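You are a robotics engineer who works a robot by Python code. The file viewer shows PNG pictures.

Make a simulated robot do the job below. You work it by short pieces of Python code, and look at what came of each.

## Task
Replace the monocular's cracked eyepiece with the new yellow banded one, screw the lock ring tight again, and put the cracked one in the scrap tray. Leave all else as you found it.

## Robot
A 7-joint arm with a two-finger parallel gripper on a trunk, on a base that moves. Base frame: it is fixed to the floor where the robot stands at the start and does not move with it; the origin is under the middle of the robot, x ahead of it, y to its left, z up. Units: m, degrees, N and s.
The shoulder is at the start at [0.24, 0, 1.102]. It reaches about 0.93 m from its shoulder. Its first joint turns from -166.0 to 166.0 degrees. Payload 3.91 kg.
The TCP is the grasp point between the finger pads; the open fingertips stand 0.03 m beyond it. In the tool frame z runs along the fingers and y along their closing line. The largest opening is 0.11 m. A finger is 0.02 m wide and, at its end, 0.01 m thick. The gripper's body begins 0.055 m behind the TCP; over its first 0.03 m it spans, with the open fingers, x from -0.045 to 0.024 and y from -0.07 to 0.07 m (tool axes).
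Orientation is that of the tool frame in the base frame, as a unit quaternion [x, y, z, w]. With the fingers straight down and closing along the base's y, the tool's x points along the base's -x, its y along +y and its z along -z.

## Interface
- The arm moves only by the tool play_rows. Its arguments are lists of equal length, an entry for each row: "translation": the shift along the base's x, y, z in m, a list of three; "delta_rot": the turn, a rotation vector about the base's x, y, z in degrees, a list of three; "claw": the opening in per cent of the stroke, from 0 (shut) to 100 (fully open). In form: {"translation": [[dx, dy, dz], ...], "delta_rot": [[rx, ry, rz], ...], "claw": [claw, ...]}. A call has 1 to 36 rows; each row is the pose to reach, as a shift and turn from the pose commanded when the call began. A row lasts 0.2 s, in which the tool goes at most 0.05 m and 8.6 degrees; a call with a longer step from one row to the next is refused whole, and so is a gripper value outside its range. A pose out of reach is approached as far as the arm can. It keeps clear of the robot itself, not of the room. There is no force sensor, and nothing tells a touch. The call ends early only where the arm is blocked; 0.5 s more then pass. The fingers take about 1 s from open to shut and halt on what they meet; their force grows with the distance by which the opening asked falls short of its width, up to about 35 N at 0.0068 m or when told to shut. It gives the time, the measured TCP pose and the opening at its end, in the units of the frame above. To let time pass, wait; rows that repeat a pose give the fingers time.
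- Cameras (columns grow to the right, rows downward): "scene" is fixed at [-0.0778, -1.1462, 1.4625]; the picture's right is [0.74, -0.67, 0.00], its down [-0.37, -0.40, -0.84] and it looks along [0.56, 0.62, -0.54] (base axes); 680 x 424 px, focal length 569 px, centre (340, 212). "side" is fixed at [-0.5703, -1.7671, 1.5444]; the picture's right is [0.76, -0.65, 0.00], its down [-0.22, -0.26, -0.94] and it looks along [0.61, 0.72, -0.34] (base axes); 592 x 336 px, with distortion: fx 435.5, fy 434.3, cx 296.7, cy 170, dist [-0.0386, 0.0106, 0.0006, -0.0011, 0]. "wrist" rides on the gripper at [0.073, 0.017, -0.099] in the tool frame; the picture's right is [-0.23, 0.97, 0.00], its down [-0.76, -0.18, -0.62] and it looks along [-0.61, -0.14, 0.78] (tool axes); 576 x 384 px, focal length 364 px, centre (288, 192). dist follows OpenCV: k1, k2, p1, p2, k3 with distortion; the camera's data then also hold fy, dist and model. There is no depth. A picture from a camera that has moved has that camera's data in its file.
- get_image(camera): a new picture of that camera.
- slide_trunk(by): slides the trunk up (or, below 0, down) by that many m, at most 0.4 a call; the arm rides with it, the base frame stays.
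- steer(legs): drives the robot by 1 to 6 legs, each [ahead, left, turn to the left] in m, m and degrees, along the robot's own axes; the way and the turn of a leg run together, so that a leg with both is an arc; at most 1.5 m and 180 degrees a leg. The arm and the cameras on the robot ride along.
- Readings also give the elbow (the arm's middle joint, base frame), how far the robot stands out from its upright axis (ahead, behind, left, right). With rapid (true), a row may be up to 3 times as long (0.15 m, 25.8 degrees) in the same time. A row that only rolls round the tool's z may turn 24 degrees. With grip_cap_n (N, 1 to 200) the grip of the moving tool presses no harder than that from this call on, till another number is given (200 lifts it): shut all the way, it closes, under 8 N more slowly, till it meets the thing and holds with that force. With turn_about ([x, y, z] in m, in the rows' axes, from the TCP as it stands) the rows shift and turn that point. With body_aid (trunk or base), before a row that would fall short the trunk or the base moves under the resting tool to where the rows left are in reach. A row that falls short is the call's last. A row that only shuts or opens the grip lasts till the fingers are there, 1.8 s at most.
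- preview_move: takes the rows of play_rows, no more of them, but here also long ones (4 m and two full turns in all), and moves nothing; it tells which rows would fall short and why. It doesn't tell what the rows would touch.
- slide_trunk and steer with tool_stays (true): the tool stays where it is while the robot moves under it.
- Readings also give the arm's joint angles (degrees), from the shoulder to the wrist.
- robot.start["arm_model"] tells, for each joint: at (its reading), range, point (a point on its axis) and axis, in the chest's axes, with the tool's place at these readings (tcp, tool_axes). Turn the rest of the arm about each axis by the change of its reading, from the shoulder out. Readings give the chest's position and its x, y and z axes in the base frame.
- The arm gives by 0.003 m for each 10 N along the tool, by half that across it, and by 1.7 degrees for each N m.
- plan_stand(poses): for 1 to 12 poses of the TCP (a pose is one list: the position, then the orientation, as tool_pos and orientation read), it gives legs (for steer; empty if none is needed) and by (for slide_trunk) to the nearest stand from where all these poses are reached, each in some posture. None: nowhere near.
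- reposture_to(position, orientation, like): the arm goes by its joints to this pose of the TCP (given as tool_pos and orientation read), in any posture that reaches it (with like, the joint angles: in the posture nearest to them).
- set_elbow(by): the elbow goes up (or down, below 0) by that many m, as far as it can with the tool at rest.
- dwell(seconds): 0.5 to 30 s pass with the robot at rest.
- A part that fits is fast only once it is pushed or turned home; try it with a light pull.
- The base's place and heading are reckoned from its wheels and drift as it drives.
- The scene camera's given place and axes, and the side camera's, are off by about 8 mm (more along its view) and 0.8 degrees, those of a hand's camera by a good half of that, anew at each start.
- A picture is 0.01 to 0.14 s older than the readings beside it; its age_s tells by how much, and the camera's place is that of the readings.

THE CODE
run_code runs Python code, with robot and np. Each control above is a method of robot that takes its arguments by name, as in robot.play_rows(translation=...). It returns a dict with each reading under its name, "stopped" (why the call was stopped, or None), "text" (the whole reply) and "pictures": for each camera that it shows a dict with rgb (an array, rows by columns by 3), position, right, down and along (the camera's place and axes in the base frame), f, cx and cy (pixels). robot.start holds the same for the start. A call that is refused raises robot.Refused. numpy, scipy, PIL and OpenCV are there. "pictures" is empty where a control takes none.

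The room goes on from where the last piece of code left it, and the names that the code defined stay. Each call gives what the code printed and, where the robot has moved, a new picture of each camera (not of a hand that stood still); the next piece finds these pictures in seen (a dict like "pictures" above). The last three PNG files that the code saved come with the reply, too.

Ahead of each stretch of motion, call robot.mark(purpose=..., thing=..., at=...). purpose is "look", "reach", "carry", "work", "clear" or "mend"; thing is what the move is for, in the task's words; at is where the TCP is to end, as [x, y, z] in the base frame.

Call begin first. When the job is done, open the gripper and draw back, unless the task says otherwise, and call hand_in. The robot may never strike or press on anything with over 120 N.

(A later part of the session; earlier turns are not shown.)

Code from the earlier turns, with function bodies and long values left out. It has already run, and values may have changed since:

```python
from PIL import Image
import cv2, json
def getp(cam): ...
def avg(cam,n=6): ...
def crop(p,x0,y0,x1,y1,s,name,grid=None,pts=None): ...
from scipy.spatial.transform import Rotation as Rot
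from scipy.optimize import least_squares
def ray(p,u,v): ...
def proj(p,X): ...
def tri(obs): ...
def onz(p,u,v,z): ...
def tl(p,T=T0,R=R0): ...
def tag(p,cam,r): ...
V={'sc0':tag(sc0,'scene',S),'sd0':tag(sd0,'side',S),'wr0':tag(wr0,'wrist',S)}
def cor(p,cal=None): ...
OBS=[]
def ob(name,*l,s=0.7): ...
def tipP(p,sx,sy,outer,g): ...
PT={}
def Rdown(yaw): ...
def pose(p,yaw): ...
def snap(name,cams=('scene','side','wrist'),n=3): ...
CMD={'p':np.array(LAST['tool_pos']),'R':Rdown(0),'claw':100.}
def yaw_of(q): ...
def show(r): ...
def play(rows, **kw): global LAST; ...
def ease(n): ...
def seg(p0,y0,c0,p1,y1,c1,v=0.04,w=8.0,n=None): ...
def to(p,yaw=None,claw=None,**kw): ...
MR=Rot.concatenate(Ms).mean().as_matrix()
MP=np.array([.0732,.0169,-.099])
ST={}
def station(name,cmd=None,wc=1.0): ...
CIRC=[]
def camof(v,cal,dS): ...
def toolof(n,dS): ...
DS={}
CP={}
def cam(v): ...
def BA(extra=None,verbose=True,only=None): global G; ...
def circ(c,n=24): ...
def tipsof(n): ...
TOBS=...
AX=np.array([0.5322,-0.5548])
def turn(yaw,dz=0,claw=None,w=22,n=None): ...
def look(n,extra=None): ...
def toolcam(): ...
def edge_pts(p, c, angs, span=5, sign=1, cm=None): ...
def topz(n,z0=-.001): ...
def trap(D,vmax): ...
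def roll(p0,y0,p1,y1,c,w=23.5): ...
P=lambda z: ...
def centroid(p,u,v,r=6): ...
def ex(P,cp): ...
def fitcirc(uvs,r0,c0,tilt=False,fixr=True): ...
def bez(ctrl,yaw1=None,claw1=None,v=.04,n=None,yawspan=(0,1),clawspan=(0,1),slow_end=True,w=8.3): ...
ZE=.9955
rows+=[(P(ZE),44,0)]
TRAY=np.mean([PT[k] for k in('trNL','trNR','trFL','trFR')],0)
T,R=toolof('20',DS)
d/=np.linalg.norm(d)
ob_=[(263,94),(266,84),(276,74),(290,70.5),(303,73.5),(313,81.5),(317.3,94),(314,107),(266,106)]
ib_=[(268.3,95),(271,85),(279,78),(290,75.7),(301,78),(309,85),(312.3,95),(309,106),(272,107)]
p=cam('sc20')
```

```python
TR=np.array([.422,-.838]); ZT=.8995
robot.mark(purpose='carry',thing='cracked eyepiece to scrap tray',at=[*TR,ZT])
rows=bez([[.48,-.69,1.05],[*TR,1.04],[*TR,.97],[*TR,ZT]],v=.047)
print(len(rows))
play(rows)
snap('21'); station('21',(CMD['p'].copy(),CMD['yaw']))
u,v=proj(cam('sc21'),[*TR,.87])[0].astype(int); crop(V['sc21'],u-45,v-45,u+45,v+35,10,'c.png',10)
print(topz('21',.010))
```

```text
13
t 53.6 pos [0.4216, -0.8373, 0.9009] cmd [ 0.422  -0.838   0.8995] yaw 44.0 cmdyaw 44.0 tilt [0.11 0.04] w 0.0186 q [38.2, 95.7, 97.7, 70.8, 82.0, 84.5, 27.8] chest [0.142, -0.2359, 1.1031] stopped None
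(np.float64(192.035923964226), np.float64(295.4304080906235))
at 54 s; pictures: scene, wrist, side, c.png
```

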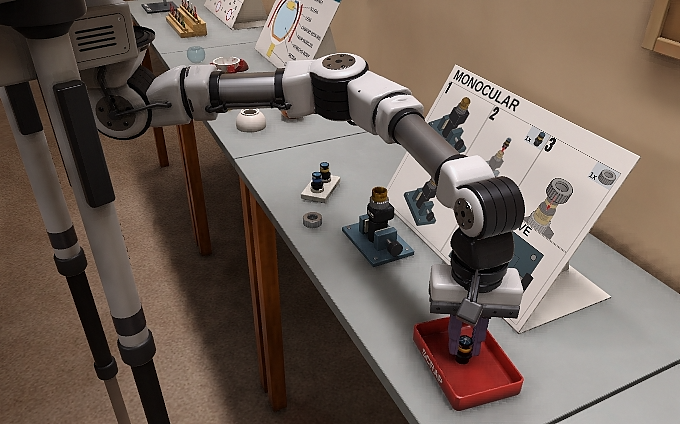

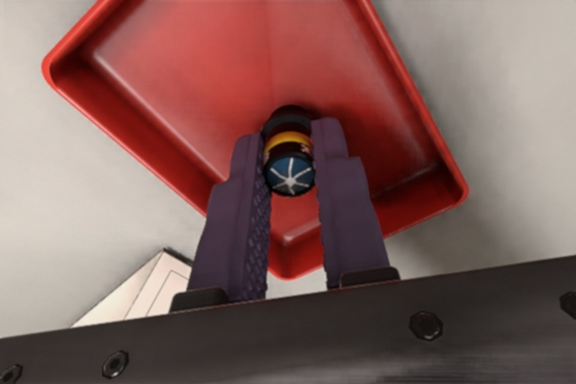

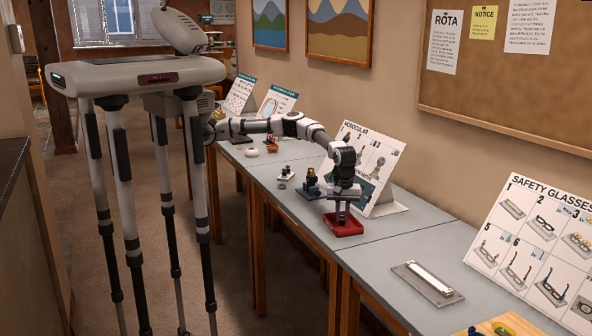

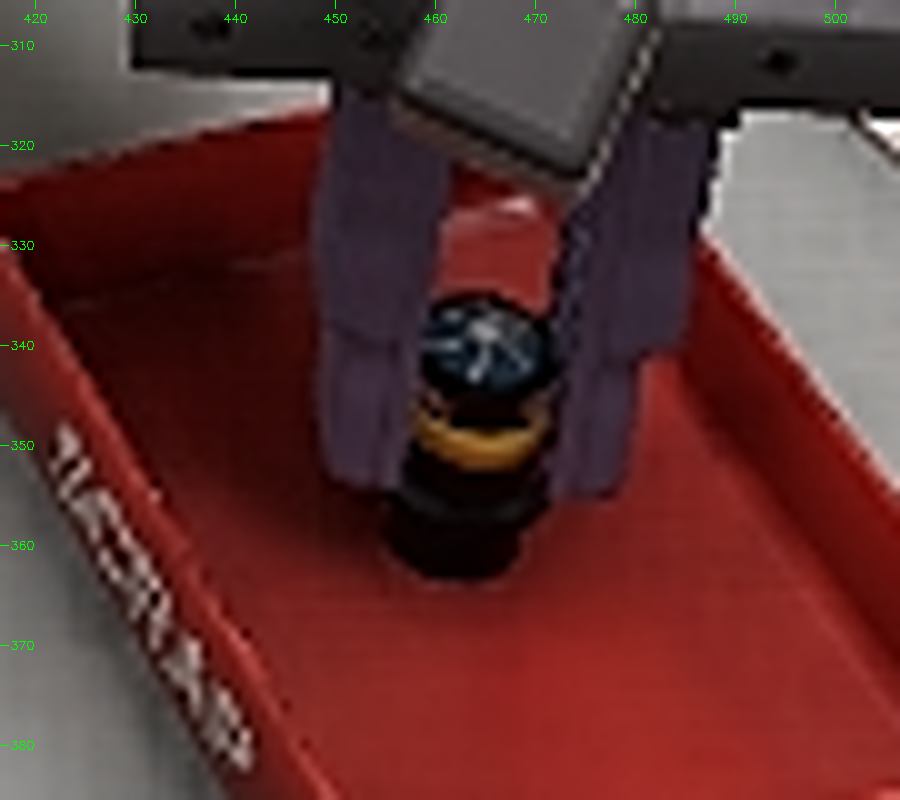

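```python
robot.mark(purpose='clear',thing='cracked eyepiece',at=[*TR,.95])
play([(CMD['p'],44,34)])
snap('22',('wrist',)); print(topz('22',.010))
NEW=PT['newtop'][:2].copy()+[.0002,-.0003]
robot.mark(purpose='reach',thing='new yellow banded eyepiece',at=[*NEW,.910])
rows=bez([[*TR,1.03],[.44,-.78,1.09],[.575,-.38,1.10],[*NEW,1.05],[*NEW,.945]],v=.048)
for r_ in rows: print(r_[0])
play(rows)
snap('23'); station('23',(CMD['p'].copy(),CMD['yaw']))
crop(V['wr23'],200,0,380,200,5,'a.png',10,proj(cam('wr23'),circ([*PT['newtop'],.0097])))
u,v=proj(cam('sc23'),PT['newtop'])[0].astype(int); crop(V['sc23'],u-40,v-40,u+40,v+40,10,'c.png',10,proj(cam('sc23'),tipsof('23')))
```

```text
t 54.4 pos [0.4222, -0.8375, 0.8991] cmd [ 0.422  -0.838   0.8995] yaw 44.0 cmdyaw 44.0 tilt [0.11 0.04] w 0.0375 q [38.1, 95.6, 97.8, 70.9, 82.1, 84.4, 27.7] chest [0.142, -0.2359, 1.1031] stopped None
(np.float64(193.15720449846), np.float64(296.1598331159015))
[ 0.422  -0.8379  0.9071]
[ 0.4222 -0.8372  0.9206]
[ 0.423  -0.8347  0.9396]
[ 0.4253 -0.8279  0.9631]
[ 0.43   -0.8133  0.9882]
[ 0.4379 -0.7896  1.0112]
[ 0.4483 -0.7583  1.0299]
[ 0.4605 -0.7218  1.0442]
[ 0.4739 -0.6817  1.0547]
[ 0.4881 -0.6393  1.062 ]
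[ 0.5027 -0.5958  1.0663]
[ 0.5175 -0.5522  1.0677]
[ 0.532  -0.5093  1.0663]
[ 0.5459 -0.4682  1.062 ]
[ 0.5589 -0.43    1.0544]
[ 0.5706 -0.3958  1.043 ]
[ 0.5803 -0.3674  1.0271]
[ 0.5873 -0.3474  1.0067]
[ 0.5909 -0.3369  0.9848]
[ 0.5922 -0.3332  0.9661]
[ 0.5926 -0.3322  0.9526]
[ 0.5926 -0.3321  0.945 ]
t 59.2 pos [0.5918, -0.3311, 0.9456] cmd [ 0.5926 -0.3321  0.945 ] yaw 44.0 cmdyaw 44.0 tilt [0.11 0.04] w 0.0375 q [-50.3, 93.6, 83.3, 130.1, 82.7, 92.7, 55.7] chest [0.1412, -0.2367, 1.1006] stopped None
at 59 s; pictures: scene, wrist, side, a.png, c.png
```

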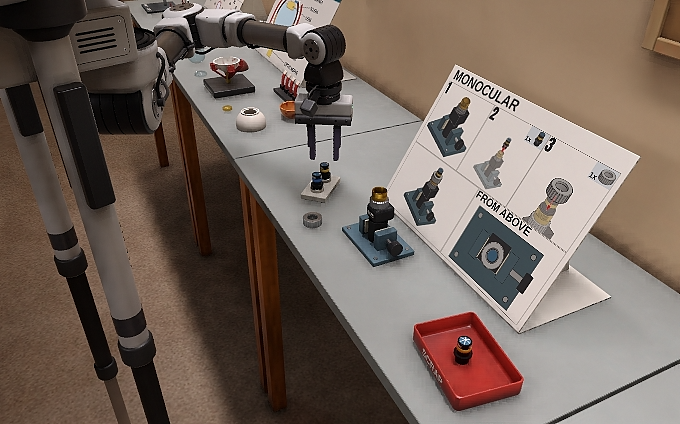

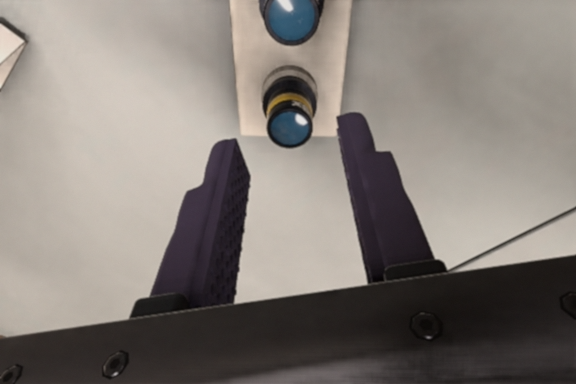

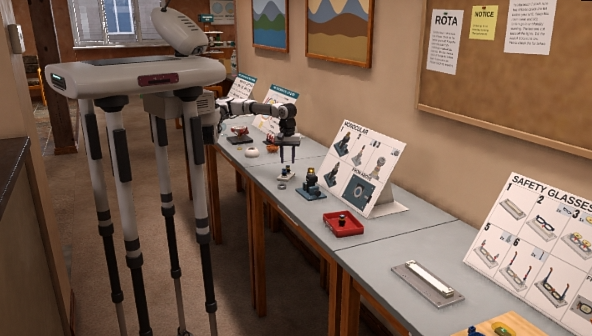

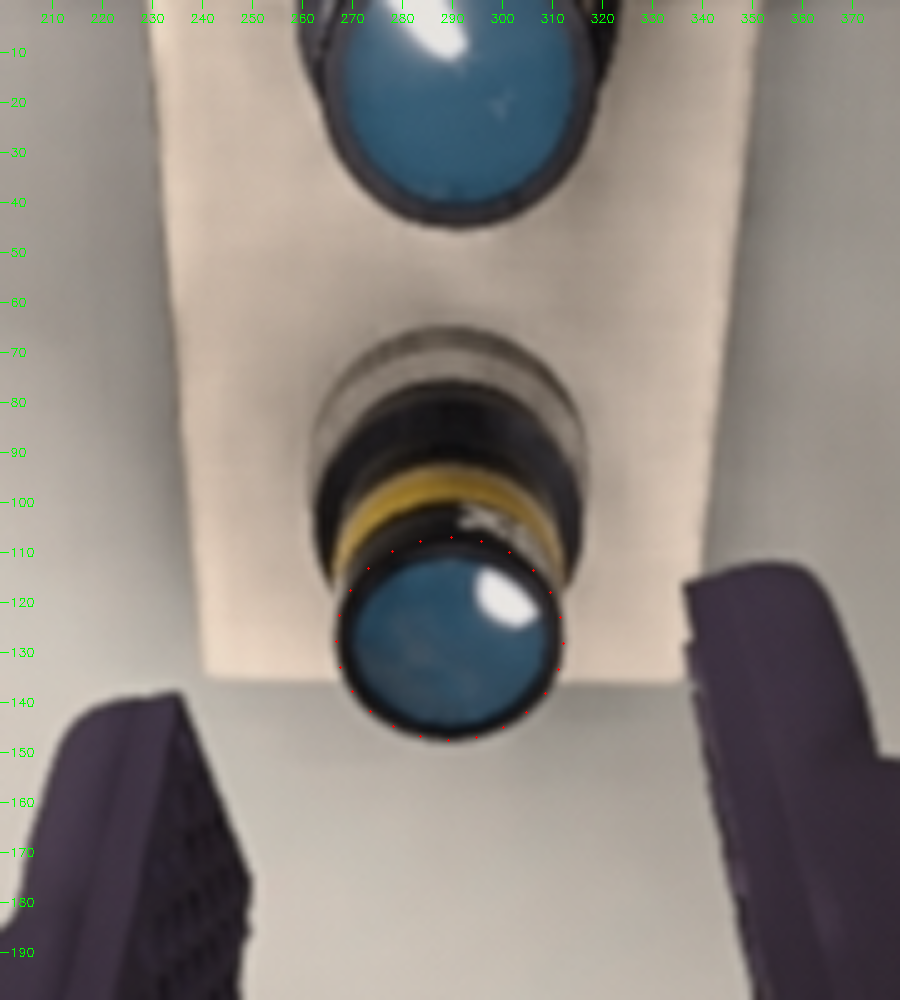

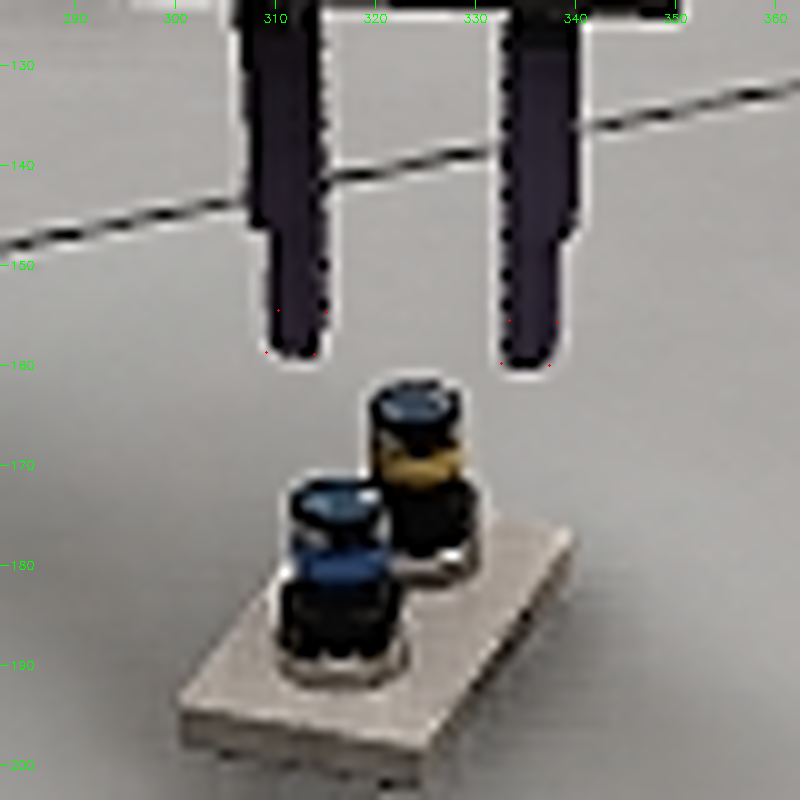

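```python
ob('newtop',('wr23',289.6,127.9),s=.4); ob('rk3',('wr23',240.7,134.7),s=.7)
ob('newtop',('wr20',467.5,241.5),s=50)
def lenscen(p,u,v,r=14):
    a=p['rgb'].astype(float); x0,y0=int(u)-r,int(v)-r; w=a[y0:y0+2*r,x0:x0+2*r]
    m=((w[...,2]-w[...,0])>12)
    ys,xs=np.nonzero(m); h=cv2.convexHull(np.stack([xs,ys],1).astype(np.int32)); M=cv2.moments(h); return x0+M['m10']/M['m00'],y0+M['m01']/M['m00']
OBS.pop()
for n in('18','20'):
    u,v=proj(cam('wr'+n),PT['newtop'])[0]; c=lenscen(V['wr'+n],u,v); print(n,(u,v),c); ob('newtop',('wr'+n,*c),s=.7)
    for k in('scrFR','scrNL'):
        u,v=proj(cam('wr'+n),PT[k])[0]; c=centroid(V['wr'+n],u,v,8); ob(k,('wr'+n,*c),s=.5)
CP['ntop']=np.array([*PT['newtop'],.0097])
e=edge_pts(V['wr23'],np.array([0,-.0005,.0445,.0096]),np.arange(100,261,20),4); CIRC.append(('ntop','wr23',e,.5))
TOBS+=[('sc23',1,1,0,314,159.2,.8),('sc23',1,-1,0,332.7,160.3,.8)]
ex2=ex
def ex(P,cp): return ex2(P,cp)+list((cp['ntop'][:3]-P['newtop'])/.0003)+[(cp['ntop'][3]-cp['top'][3])/.00003]
for k in('16','19','21'): ST.pop(k,None)
BA(ex,only=['oldtop','newtop','bluetop'])
T,R=toolof('23',DS); print('in tool',R.T@(CP['ntop'][:3]-T)*1000,'world diff',(CP['ntop'][:3]-T)*1000)
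for n in('3','4','14','15','18','20'):
    T,R=toolof(n,DS); print(n,(R.T@(CP['top'][:3]-T)*1000).round(2),((CP['top'][:3]-T)*1000).round(2))
```

```text
18 (np.float64(469.87298683032304), np.float64(247.42012967638374)) (470.5440251572327, 247.83542976939202)
20 (np.float64(466.94880472997187), np.float64(240.3917988861189)) (467.15588235294115, 241.04607843137254)
cost 41.45469162791869 n 387 g [0.0285 0.0097 0.0006]
scene [ 0.6343 -0.1755  0.0832] [ 0.0967 -0.8189 -0.848 ]
side [ 1.9045 -0.2281 -0.9159] [-0.1613  0.0942  0.187 ]
wrist [-0.7598 -4.8779  3.2702] [-0.4181 -0.0476  0.3307]
bluetop [ 0.5539 -0.3532  0.9009] [1.  1.9 2.7]
newtop [ 0.5922 -0.3319  0.9012] [0.6 0.7 2.2]
oldtop [ 0.5319 -0.5544  0.9861] [0.3 0.3 2. ]
ntop [ 0.5923 -0.3319  0.9013  0.0097] [0.66 0.66 2.25 0.11]
ring [ 0.5321 -0.5544  0.9682  0.0176] [0.29 0.29 1.98 0.1 ]
top [ 0.5318 -0.5543  0.9861  0.0097] [0.27 0.25 1.97 0.11]
st 0 [0.9 3.1 0.7] [-0.   -0.07 -0.09]
st 1 [0.1 0.  0.1] [ 0.   -0.02 -0.01]
st 14 [ 0.1  0.1 -0.1] [ 0.05 -0.   -0.  ]
st 15 [ 0.1 -0.4 -0. ] [-0.06  0.   -0.03]
st 18 [ 0.2 -0.5  0. ] [-0.04 -0.02  0.01]
st 2 [-0.1  0.4  0.3] [0.04 0.01 0.02]
st 20 [-0.1  0.1 -0.1] [-0.    0.01 -0.  ]
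st 23 [ 0.   0.  -0.1] [0. 0. 0.]
st 3 [-0.   0.1 -0.2] [ 0.01  0.01 -0.  ]
st 4 [-0.5  0.2 -0.2] [-0.01  0.01  0.  ]
in tool [ 0.3533 -0.3282 43.8897] world diff [ -0.1051  -0.5196 -43.8892]
3 [ 0.24  0.32 41.56] [  0.17   0.28 -41.56]
4 [ 0.03 -0.25 -1.76] [-0.25 -0.01  1.76]
14 [0.   0.44 4.63] [-0.31  0.31 -4.63]
15 [-0.05  0.55 41.79] [ -0.37   0.29 -41.79]
18 [-0.48  1.13 41.98] [ -0.52   1.05 -41.98]
20 [ 0.88  0.57 48.8 ] [ -1.19  -0.21 -48.79]
at 59 s; pictures: none, as the robot has not moved
```

```python
NEW=np.array([.5925,-.3325]); ZN=.9111
robot.mark(purpose='reach',thing='new yellow banded eyepiece',at=[*NEW,ZN])
rows=to([*NEW,ZN],44,28,n=3); rows+=[(rows[-1][0],44,0)]
play(rows)
snap('24'); station('24',(CMD['p'].copy(),CMD['yaw']))
crop(V['wr24'],220,50,370,220,6,'a.png',10)
print(topz('24',.010))
```

```text
t 60.9 pos [0.5927, -0.3297, 0.9117] cmd [ 0.5925 -0.3325  0.9111] yaw 43.9 cmdyaw 44.0 tilt [-0.06 -0.15] w 0.0185 q [-50.2, 91.6, 88.2, 130.7, 87.6, 90.4, 55.4] chest [0.1412, -0.2367, 1.1006] stopped None
(np.float64(192.30780359959095), np.float64(295.5090263406421))
at 61 s; pictures: scene, wrist, side, a.png
```

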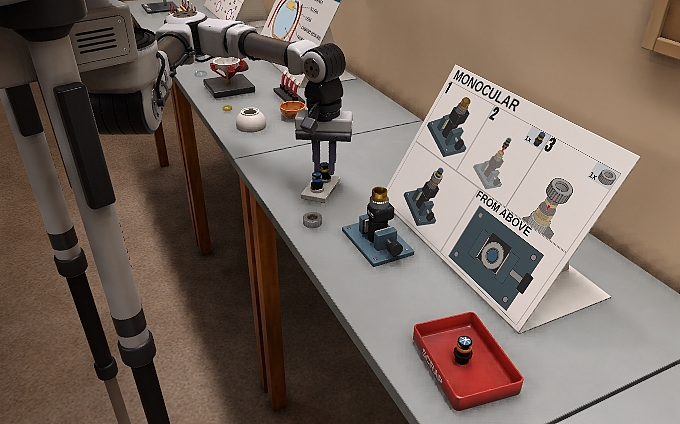

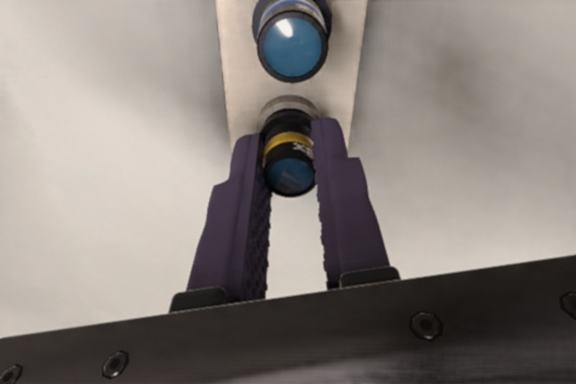

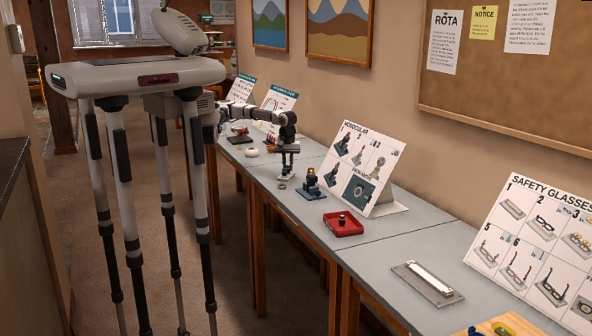

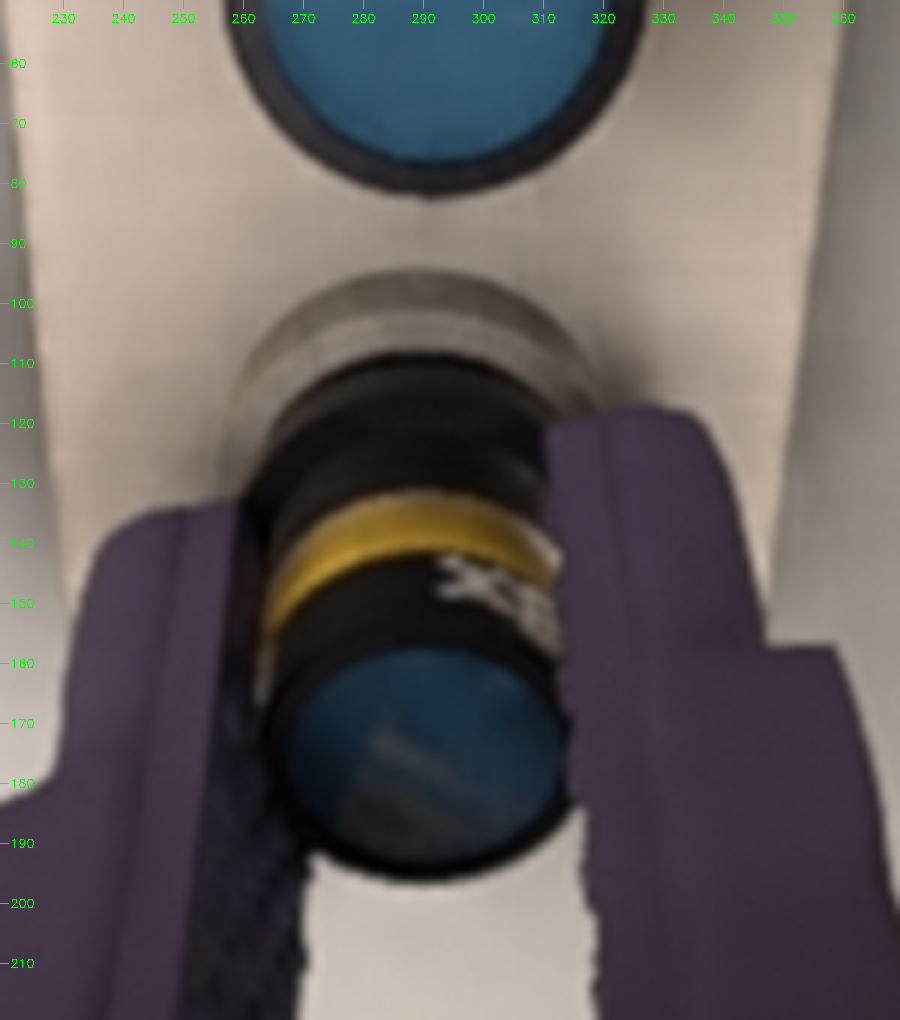

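```python
robot.mark(purpose='carry',thing='new yellow banded eyepiece',at=[*AX,ZE])
pre=[(np.array([*NEW,ZN+d]),44,0) for d in(.005,.016,.034)]
p0=CMD['p'].copy(); CMD['p']=pre[-1][0]
rows=bez([[*NEW,1.03],[.575,-.40,1.065],[*AX,1.07],[*AX,1.05],[*AX,1.019]],v=.045,slow_end=False)
CMD['p']=p0
rows=pre+rows[1:]
for r_ in rows: print(r_[0])
play(rows)
snap('25'); station('25',(CMD['p'].copy(),CMD['yaw']))
crop(V['wr25'],220,20,370,220,6,'a.png',10)
crop(V['sc25'],345,140,415,220,12,'c.png',10)
print(topz('25',.010))
```

```text
[ 0.5925 -0.3325  0.9161]
[ 0.5925 -0.3325  0.9271]
[ 0.5925 -0.3325  0.9451]
[ 0.5891 -0.3455  0.9947]
[ 0.5823 -0.3708  1.0212]
[ 0.5725 -0.4071  1.04  ]
[ 0.5615 -0.448   1.051 ]
[ 0.5504 -0.4884  1.0553]
[ 0.5406 -0.5244  1.0528]
[ 0.5335 -0.5502  1.0397]
[ 0.5322 -0.5548  1.019 ]
Traceback (most recent call last):
  File "code34", line 9, in <module>
    play(rows)
    ~~~~^^^^^^
  File "code9", line 15, in play
    r=robot.play_rows(translation=tr,delta_rot=dr,claw=[float(c) for p,y,c in rows],**kw)
Refused: row 4 steps farther than a row can; nothing moved
at 61 s; pictures: scene, wrist, side
```

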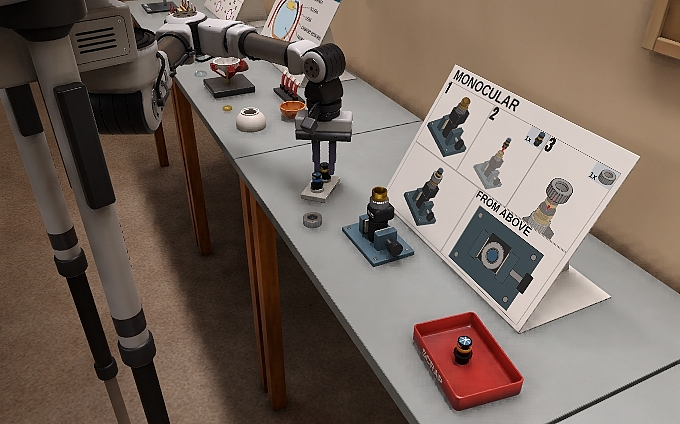

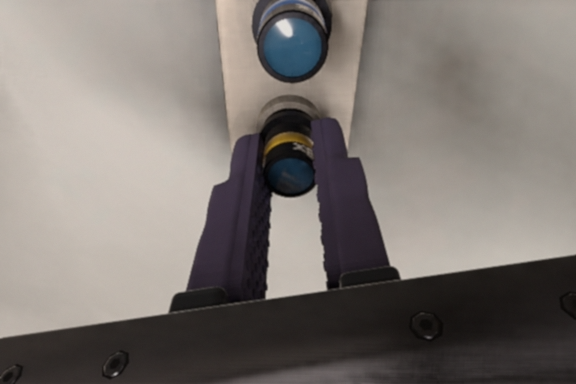

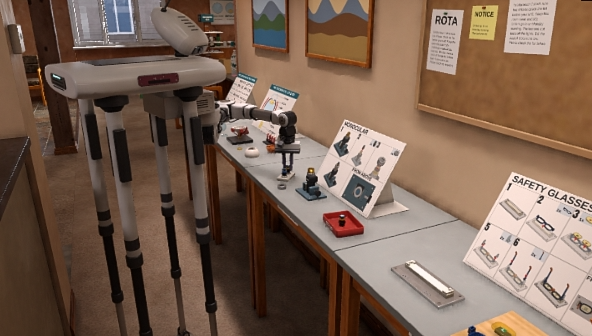

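```python
rows=pre+[(np.array([.592,-.3345,.970]),44,0)]+rows[3:-1]+[(P(1.027),44,0),(P(1.019),44,0)]
play(rows)
snap('25'); station('25',(CMD['p'].copy(),CMD['yaw']))
crop(V['wr25'],220,20,370,220,6,'a.png',10)
crop(V['sc25'],345,140,415,220,12,'c.png',10)
print(topz('25',.010))
```

```text
t 63.9 pos [0.5307, -0.5554, 1.0197] cmd [ 0.5322 -0.5548  1.019 ] yaw 43.9 cmdyaw 44.0 tilt [-0.06 -0.15] w 0.0186 q [-12.1, 106.7, 81.6, 114.4, 71.3, 90.7, 32.4] chest [0.1412, -0.2367, 1.1006] stopped None
(np.float64(192.34327261299964), np.float64(295.5291858149538))
at 64 s; pictures: scene, wrist, side, a.png, c.png
```

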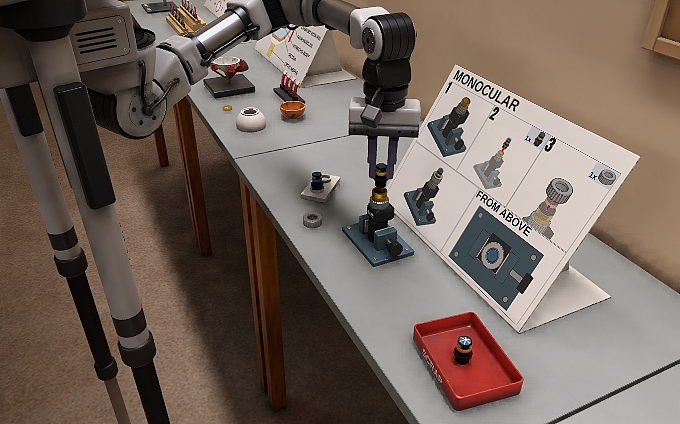

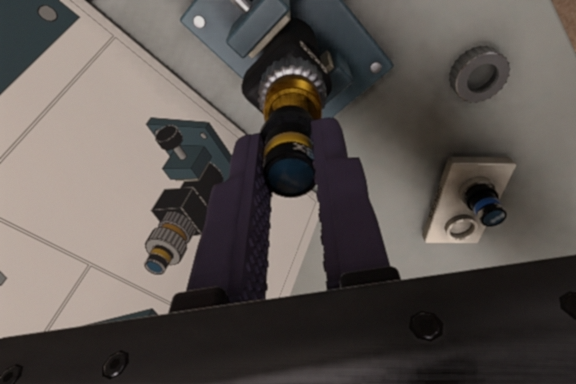

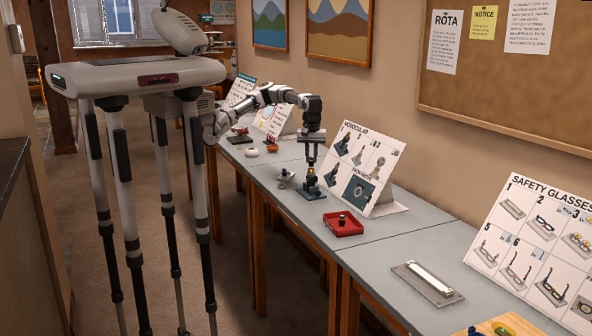

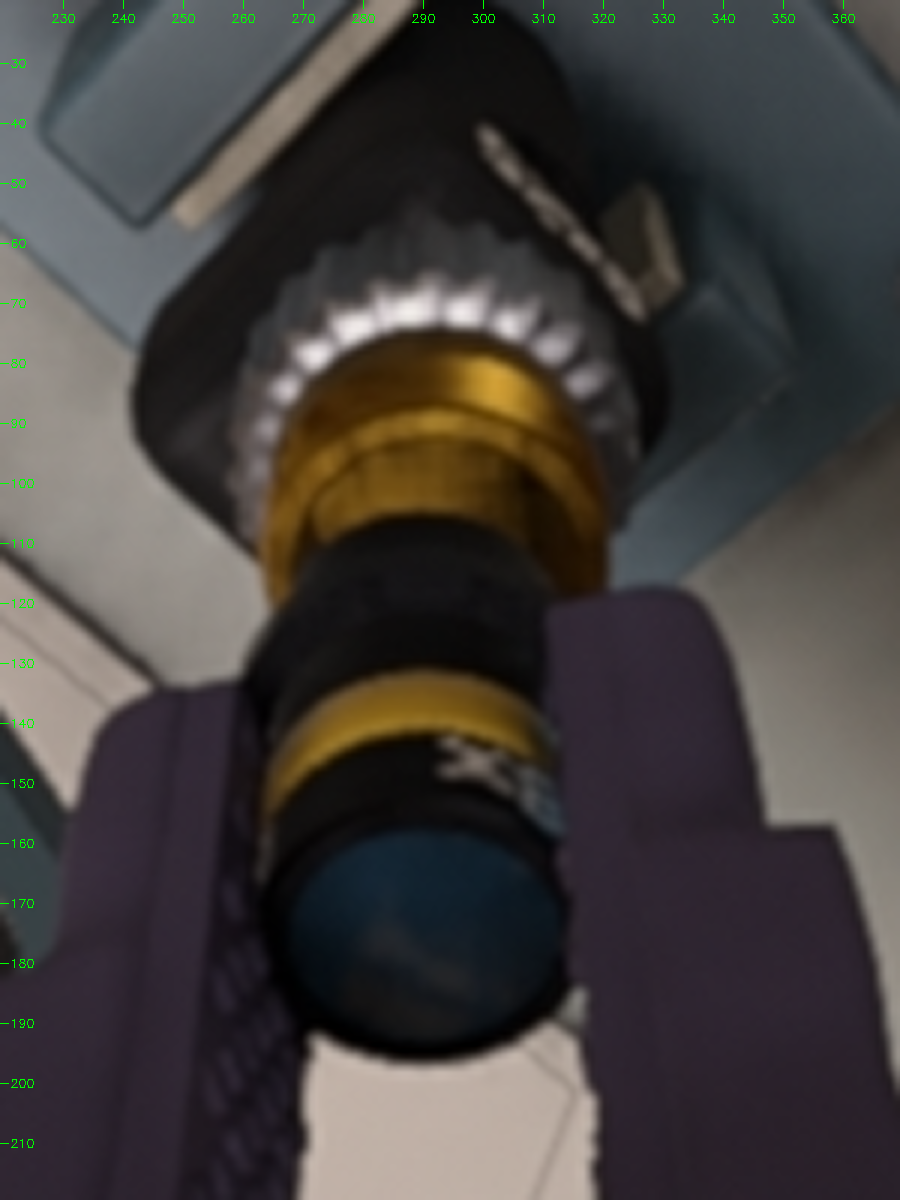

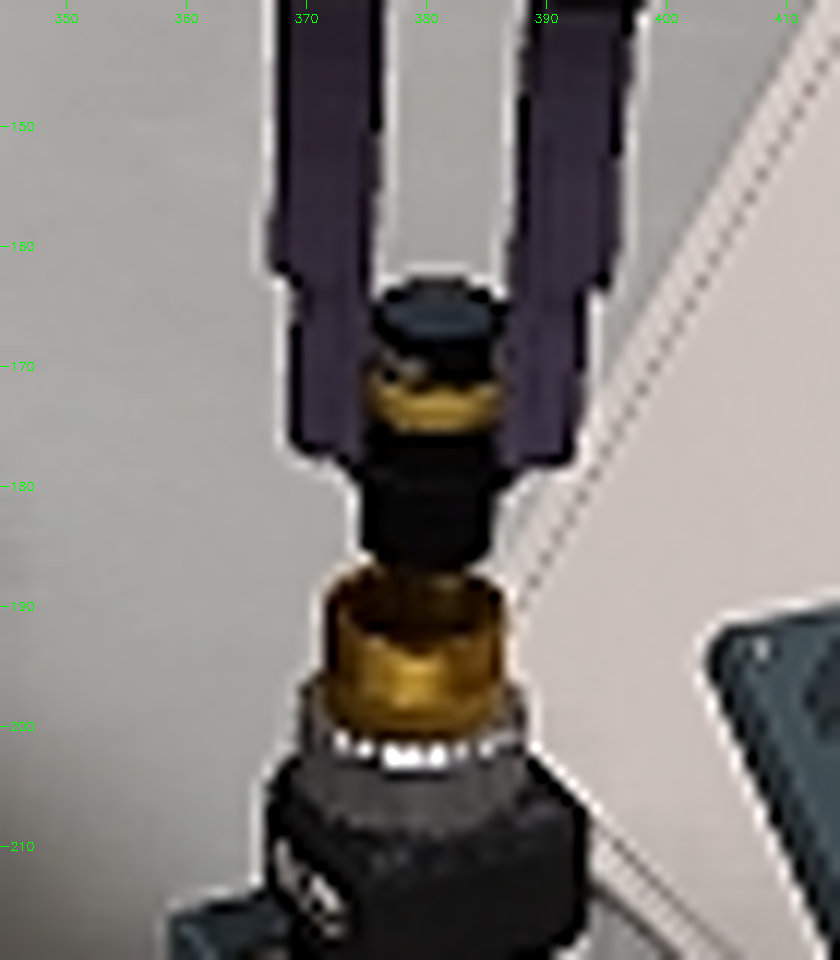

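```python
def brass_edge(n,z,r=.013,c=(0,0),span=4):
    p=dict(V['wr'+n]); a=p['rgb'].astype(float); g=np.clip((a[...,0]-a[...,2])/(a[...,0]+a[...,2]+20),0,1)*255
    p['rgb']=np.repeat(g[...,None],3,2)
    return edge_pts(p,np.array([*c,z,r]),np.arange(-50,71,10),span,sign=-1)
def fitxy(uv,z,r):
    tc=toolcam(); uv=np.asarray(uv,float); d=tc['along']+np.outer((uv[:,0]-288)/364,tc['right'])+np.outer((uv[:,1]-192)/364,tc['down'])
    t=(z-tc['position'][2])/d[:,2]; X=tc['position']+d*t[:,None]
    s=least_squares(lambda x:np.linalg.norm(X[:,:2]-x,axis=1)-r,[0,0],x_scale=.01); return (s.x*1000).round(2),(np.std(s.fun)*1000).round(2)
for n,zc in(('19',.9955),('20',1.0355),('25',1.019),('15',1.028),('18',1.028)):
    z=zc+.0005-.948
    e=brass_edge(n,z); print(n,fitxy(e,z,.013))
print(fitxy([(262.7,110),(265,101),(275,91),(291,87),(305,90.5),(316,100),(320.8,112)],1.0195-.9615,.0131))
print(fitxy(ob_,1.036-.9615,.0131))
for n in('20','25'):
    p=dict(V['wr'+n]); e=edge_pts(p,np.array([0,0,.047,.0093]),np.arange(-30,51,10),4); print(n,fitxy(e,.047,.0093))
for n in('19','20','24','25'):
    e=edge_pts(V['wr'+n],np.array([0,0,.010,.0096]),np.arange(140,241,10),4); print(n,fitxy(e,.010,.0097))
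```

```text
19 (array([0.9 , 0.57]), np.float64(0.47))
20 (array([0.38, 0.52]), np.float64(0.26))
25 (array([-0.63,  0.96]), np.float64(0.18))
15 (array([-0.59,  0.87]), np.float64(0.27))
18 (array([-0.59,  1.49]), np.float64(0.1))
(array([-0.51,  0.34]), np.float64(0.21))
(array([0.64, 0.28]), np.float64(0.13))
20 (array([ 1.11, -0.49]), np.float64(0.5))
25 (array([ 0.42, -0.19]), np.float64(0.08))
19 (array([ 0.32, -0.03]), np.float64(0.41))
20 (array([ 0.52, -0.18]), np.float64(0.05))
24 (array([ 0.32, -0.21]), np.float64(0.05))
25 (array([ 0.28, -0.16]), np.float64(0.06))
at 64 s; pictures: none, as the robot has not moved
```

```python
def plane(n,z,half=.025,res=.0001):
    s=np.arange(-half,half,res); X,Y=np.meshgrid(s,s,indexing='ij')
    uv=proj(toolcam(),np.stack([X.ravel(),Y.ravel(),np.full(X.size,z)],1)).reshape(*X.shape,2).astype(np.float32)
    return cv2.remap(V['wr'+n]['rgb'],uv[...,0],uv[...,1],cv2.INTER_CUBIC)
def match(a,b):
    A=cv2.cvtColor(a,cv2.COLOR_RGB2GRAY).astype(np.float32);B=cv2.cvtColor(b,cv2.COLOR_RGB2GRAY).astype(np.float32)
    f=lambda I:np.log(I+15)-cv2.GaussianBlur(np.log(I+15),(0,0),15)
    A,B=f(A),f(B); s=np.arange(-250,250); X,Y=np.meshgrid(s,s,indexing='ij'); r=np.hypot(X,Y); ang=np.degrees(np.arctan2(Y,X))
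    m=(r>122)&(r<172)&(ang>-50)&(ang<65); best=[]
    for dx in range(-25,26):
        for dy in range(-25,26):
            best.append((np.corrcoef(A[m],np.roll(B,(-dx,-dy),(0,1))[m])[0,1],dx*.1,dy*.1))
    return max(best)
ref=plane('19',.996-.948); ims=[ref]
for n,zc in(('20',1.0355),('25',1.019),('15',1.028),('18',1.028)):
    b=plane(n,zc+.0005-.948); print(n,match(ref,b)); ims.append(b)
out=np.hstack(ims[:3]).copy()
for k in range(3):
    cv2.circle(out,(250+500*k,250),130,(0,255,0),1)
Image.fromarray(out).save('a.png')
```

```text
20 (np.float64(0.9608719477370743), -0.5, 0.0)
25 (np.float64(0.9725477704342113), -1.6, 0.4)
15 (np.float64(0.9620929547835118), -1.4000000000000001, 0.2)
18 (np.float64(0.9612413571817562), -1.6, 1.0)
at 64 s; pictures: a.png
```

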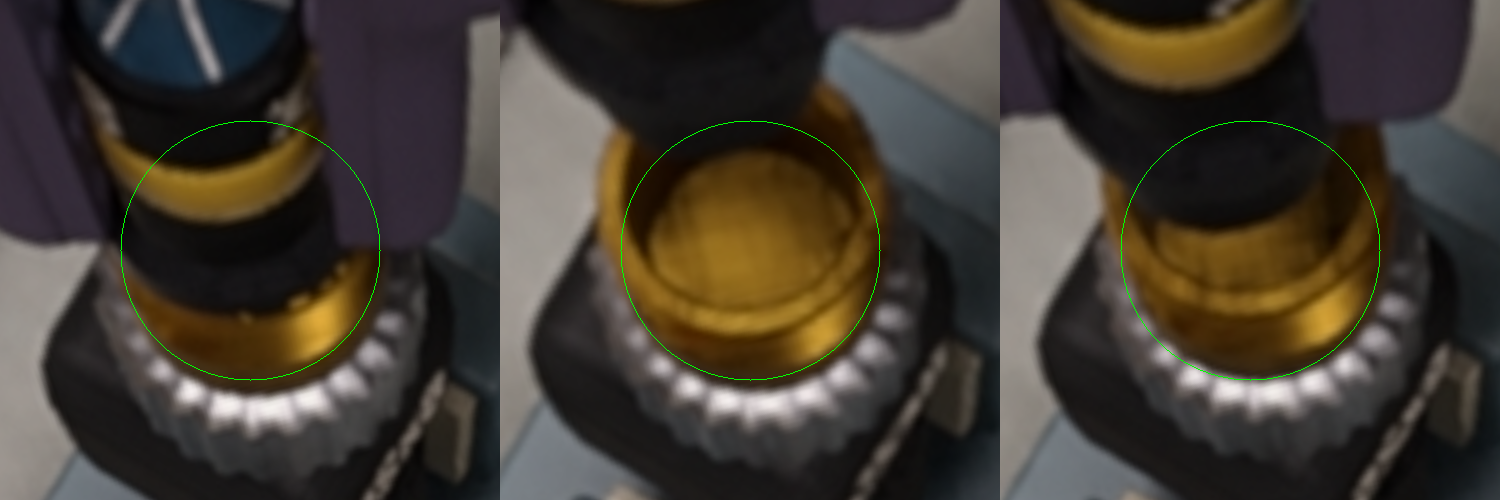

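```python
def t2w(d,yaw=None): return Rdown(CMD['yaw'] if yaw is None else yaw).apply([d[0],d[1],0])
A2=np.array([*AX,0])+t2w([-.00115,.00045]); print(A2)
play([(A2+[0,0,1.014],44,0),(A2+[0,0,1.0107],44,0)])
snap('26'); station('26',(CMD['p'].copy(),CMD['yaw']))
print(match(ref,plane('26',1.0107+.0005-.948)))
crop(V['wr26'],240,50,340,150,10,'a.png',10)
crop(V['sc26'],360,160,400,210,18,'c.png',10)
```

```text
[ 0.5327 -0.5537  0.    ]
t 64.6 pos [0.5321, -0.554, 1.0113] cmd [ 0.5327 -0.5537  1.0107] yaw 43.9 cmdyaw 44.0 tilt [-0.06 -0.15] w 0.0186 q [-12.4, 106.2, 82.3, 114.9, 72.1, 90.1, 32.4] chest [0.1412, -0.2367, 1.1006] stopped None
(np.float64(0.9809822595618906), 0.6000000000000001, 0.1)
at 65 s; pictures: scene, wrist, side, a.png, c.png
```

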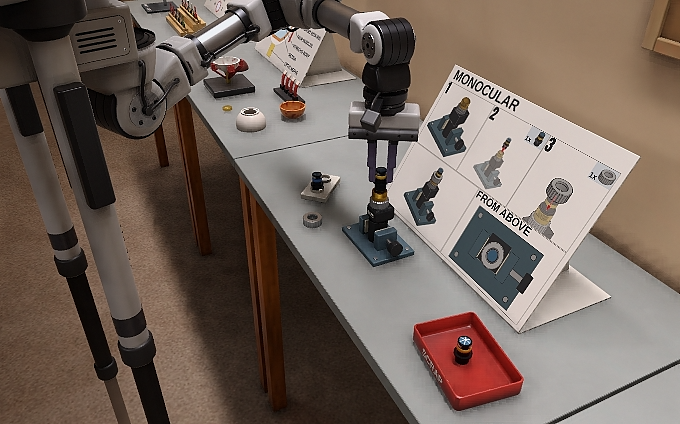

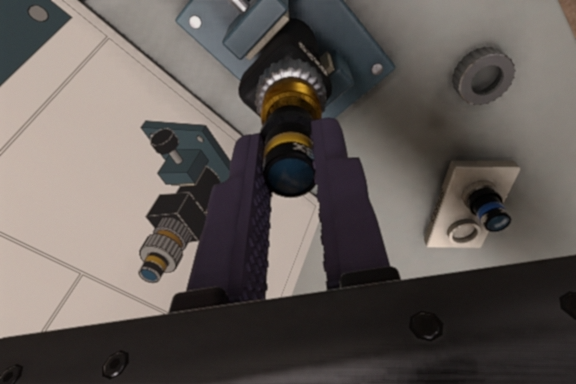

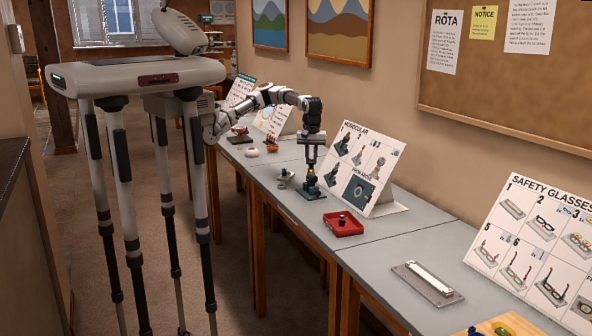

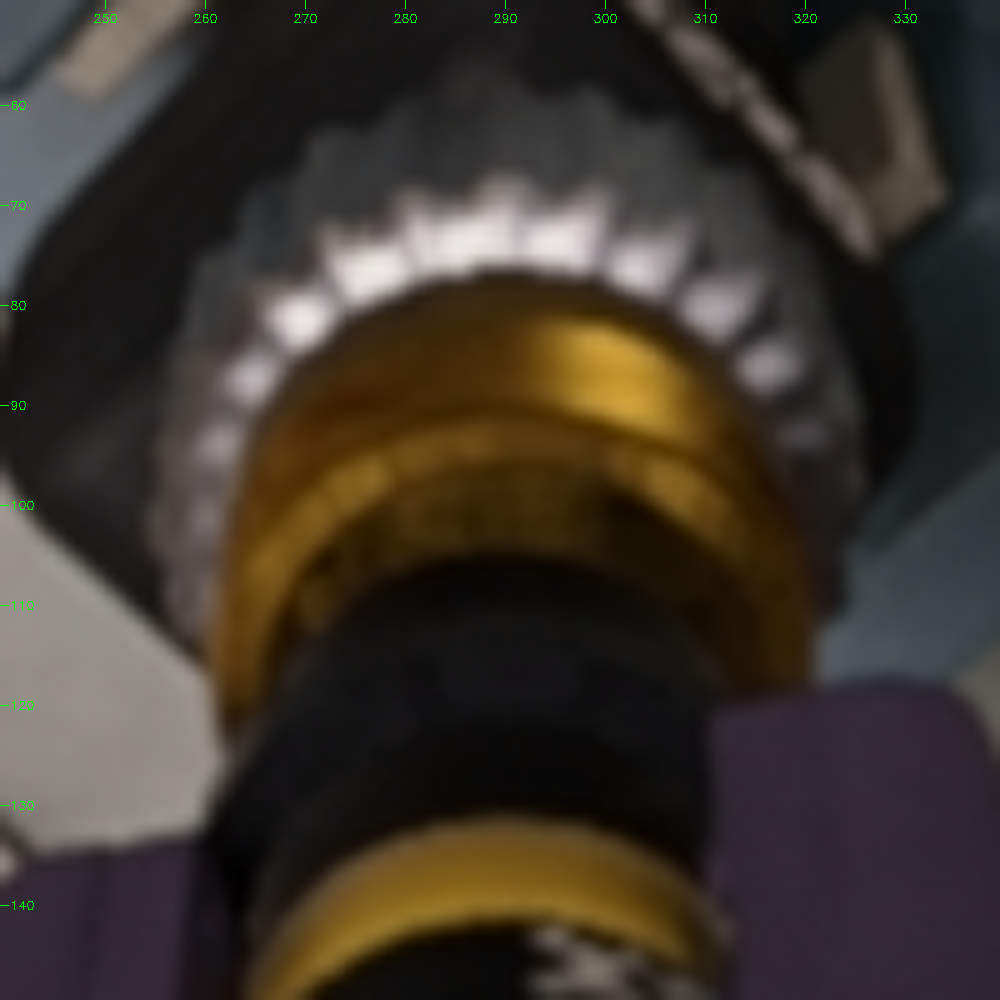

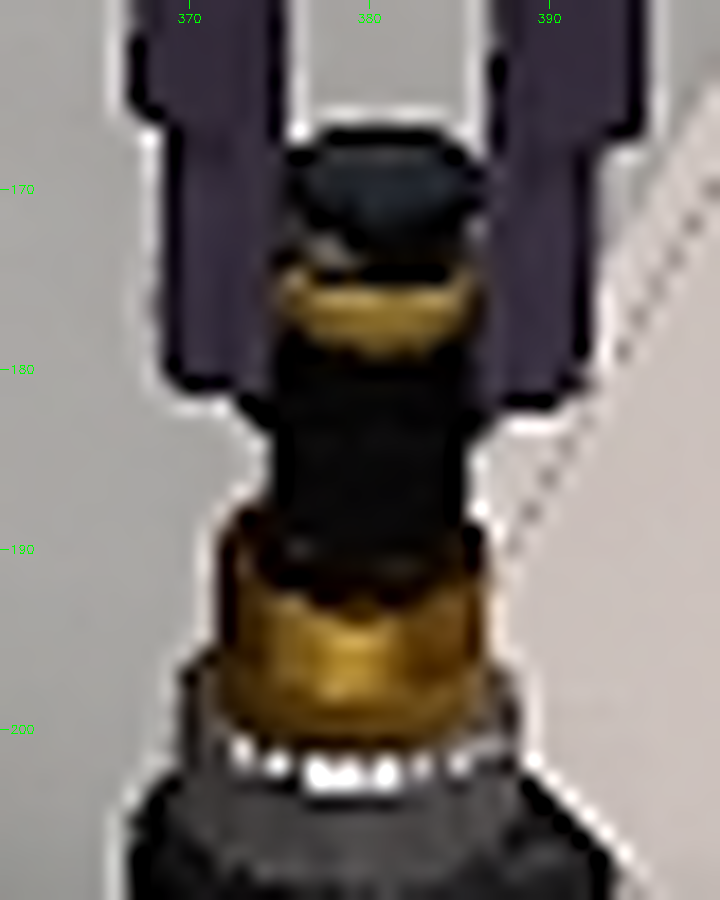

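```python
def gray(n): return cv2.cvtColor(V['wr'+n]['rgb'],cv2.COLOR_RGB2GRAY)
def nrm(g):
    g=np.log(g.astype(np.float32)+10); g=g-cv2.GaussianBlur(g,(0,0),8); return np.clip(128+g*130,0,255).astype(np.uint8)
def camT(T,R):
    q={'cam':'wrist','position':T+R@MP,'f':364.,'cx':288.,'cy':192.}; q['right'],q['down'],q['along']=(R@MR).T; return cor(q)
T19=np.array([.5318,-.5543,.996]); R19=Rdown(44).as_matrix(); c19=camT(T19,R19)
cn=np.cross(PT['cardTL']-PT['cardTR'],PT['cardBR']-PT['cardTR']); cn/=np.linalg.norm(cn)
mask=np.zeros((384,576),np.uint8); cv2.fillPoly(mask,[np.array([[8,8],[80,8],[190,130],[195,190],[150,300],[8,300]])],1)
F=[(u,v,'card') for u,v in cv2.goodFeaturesToTrack(gray('19'),25,.03,10,mask=mask)[:,0]]
F+=[(190,31,.8606),(381,78,.8606),(171,29,.8576),(400,77,.8576),(459,174,.862),(529,181,.862),(432,259,.862),(494,88,.864)]
X19=[]
for u,v,k in F:
    o,d=ray(c19,u,v); X19.append(o+d*(((PT['cardBR']-o)@cn)/(d@cn) if k=='card' else (k-o[2])/d[2]))
X19=np.array(X19); U19=np.array([f[:2] for f in F],np.float32)
def relpose(n,zc,xy=None):
    T=np.array([*T19[:2],zc]); g=proj(camT(T,R19),X19).astype(np.float32)
    u,st,err=cv2.calcOpticalFlowPyrLK(nrm(gray('19')),nrm(gray(n)),U19,g.copy(),winSize=(15,15),maxLevel=1,flags=cv2.OPTFLOW_USE_INITIAL_FLOW)
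    ok=st[:,0]==1
    f=lambda x:np.r_[(proj(camT(T+x[:3],Rot.from_rotvec(x[3:]).as_matrix()@R19),X19[ok])-u[ok]).ravel()/.2,x[3:]/.004]
    s=least_squares(f,np.zeros(6),x_scale=.001,loss='soft_l1')
    return (s.x[:3]*1000).round(2),np.degrees(s.x[3:]).round(2),np.median(np.abs(s.fun))*.2,T[2]+s.x[2]
for n,zc in(('20',1.036),('25',1.0195),('26',1.0112)):
    r=relpose(n,zc); print(n,r,match(ref,plane(n,r[3]-.948)))
snap('26b',('wrist',)); print(match(ref,plane('26b',1.0112-.948)))
o26=[(260.5,112),(263,103),(274,93.5),(290,89.7),(305,93),(316,102),(320.7,114)]
i26=[(266.3,113),(270,104.5),(279,97.7),(290,95.6),(302,98.3),(311,105),(315.3,114)]
for z in(.049,.050,.051): print(z,fitxy(o26,z,.0131),fitxy(i26,z,.0107))
```

```text
20 (array([ 0.06,  0.05, -1.16]), array([-0.04, -0.05,  0.05]), np.float64(0.23318704471020624), np.float64(1.0348424468018742)) (np.float64(0.9601492616574404), -0.1, 0.0)
25 (array([-0.5 , -1.23, -0.4 ]), array([ 0.1 , -0.07, -0.01]), np.float64(0.1695579847601465), np.float64(1.0190982482166757)) (np.float64(0.9741983282448998), -1.4000000000000001, 0.4)
26 (array([0.48, 0.25, 0.17]), array([ 0.11, -0.11,  0.02]), np.float64(0.1284107094407858), np.float64(1.011370862952889)) (np.float64(0.9801055267256973), 0.5, 0.1)
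(np.float64(0.9811849589267746), 0.6000000000000001, 0.1)
0.049 (array([2.29, 0.46]), np.float64(0.16)) (array([2.04, 0.54]), np.float64(0.13))
0.05 (array([1.9 , 0.37]), np.float64(0.18)) (array([1.62, 0.45]), np.float64(0.15))
0.051 (array([1.5 , 0.29]), np.float64(0.21)) (array([1.2 , 0.36]), np.float64(0.17))
at 65 s; pictures: none, as the robot has not moved
```

```python
A3=A2+t2w([.0006,.0002]); print(A3)
robot.mark(purpose='work',thing='new yellow banded eyepiece',at=[*A3[:2],ZE])
play([(A3+[0,0,z],44,0) for z in(1.0095,1.006,1.001,.996,.9925)])
snap('27'); station('27',(CMD['p'].copy(),CMD['yaw']))
r=relpose('27',.996); print(r,match(ref,plane('27',r[3]-.948)),topz('27',.010))
crop(V['wr27'],220,50,370,220,6,'a.png',10)
crop(V['sc27'],345,150,415,230,12,'c.png',10)
```

```text
[ 0.5321 -0.554   0.    ]
t 65.8 pos [0.5326, -0.5535, 0.9959] cmd [ 0.5321 -0.554   0.9925] yaw 43.9 cmdyaw 44.0 tilt [-0.06 -0.15] w 0.0186 q [-12.3, 105.1, 84.0, 115.8, 73.8, 88.8, 31.9] chest [0.1408, -0.2364, 1.1008] stopped None
(array([-0.37,  0.52, -0.32]), array([ 0.06, -0.24,  0.  ]), np.float64(0.037639122513269285), np.float64(0.9956776564169796)) (np.float64(0.992875474534687), 0.30000000000000004, -0.5) (np.float64(192.4520984995706), np.float64(295.5849016364648))
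at 66 s; pictures: scene, wrist, side, a.png, c.png
```

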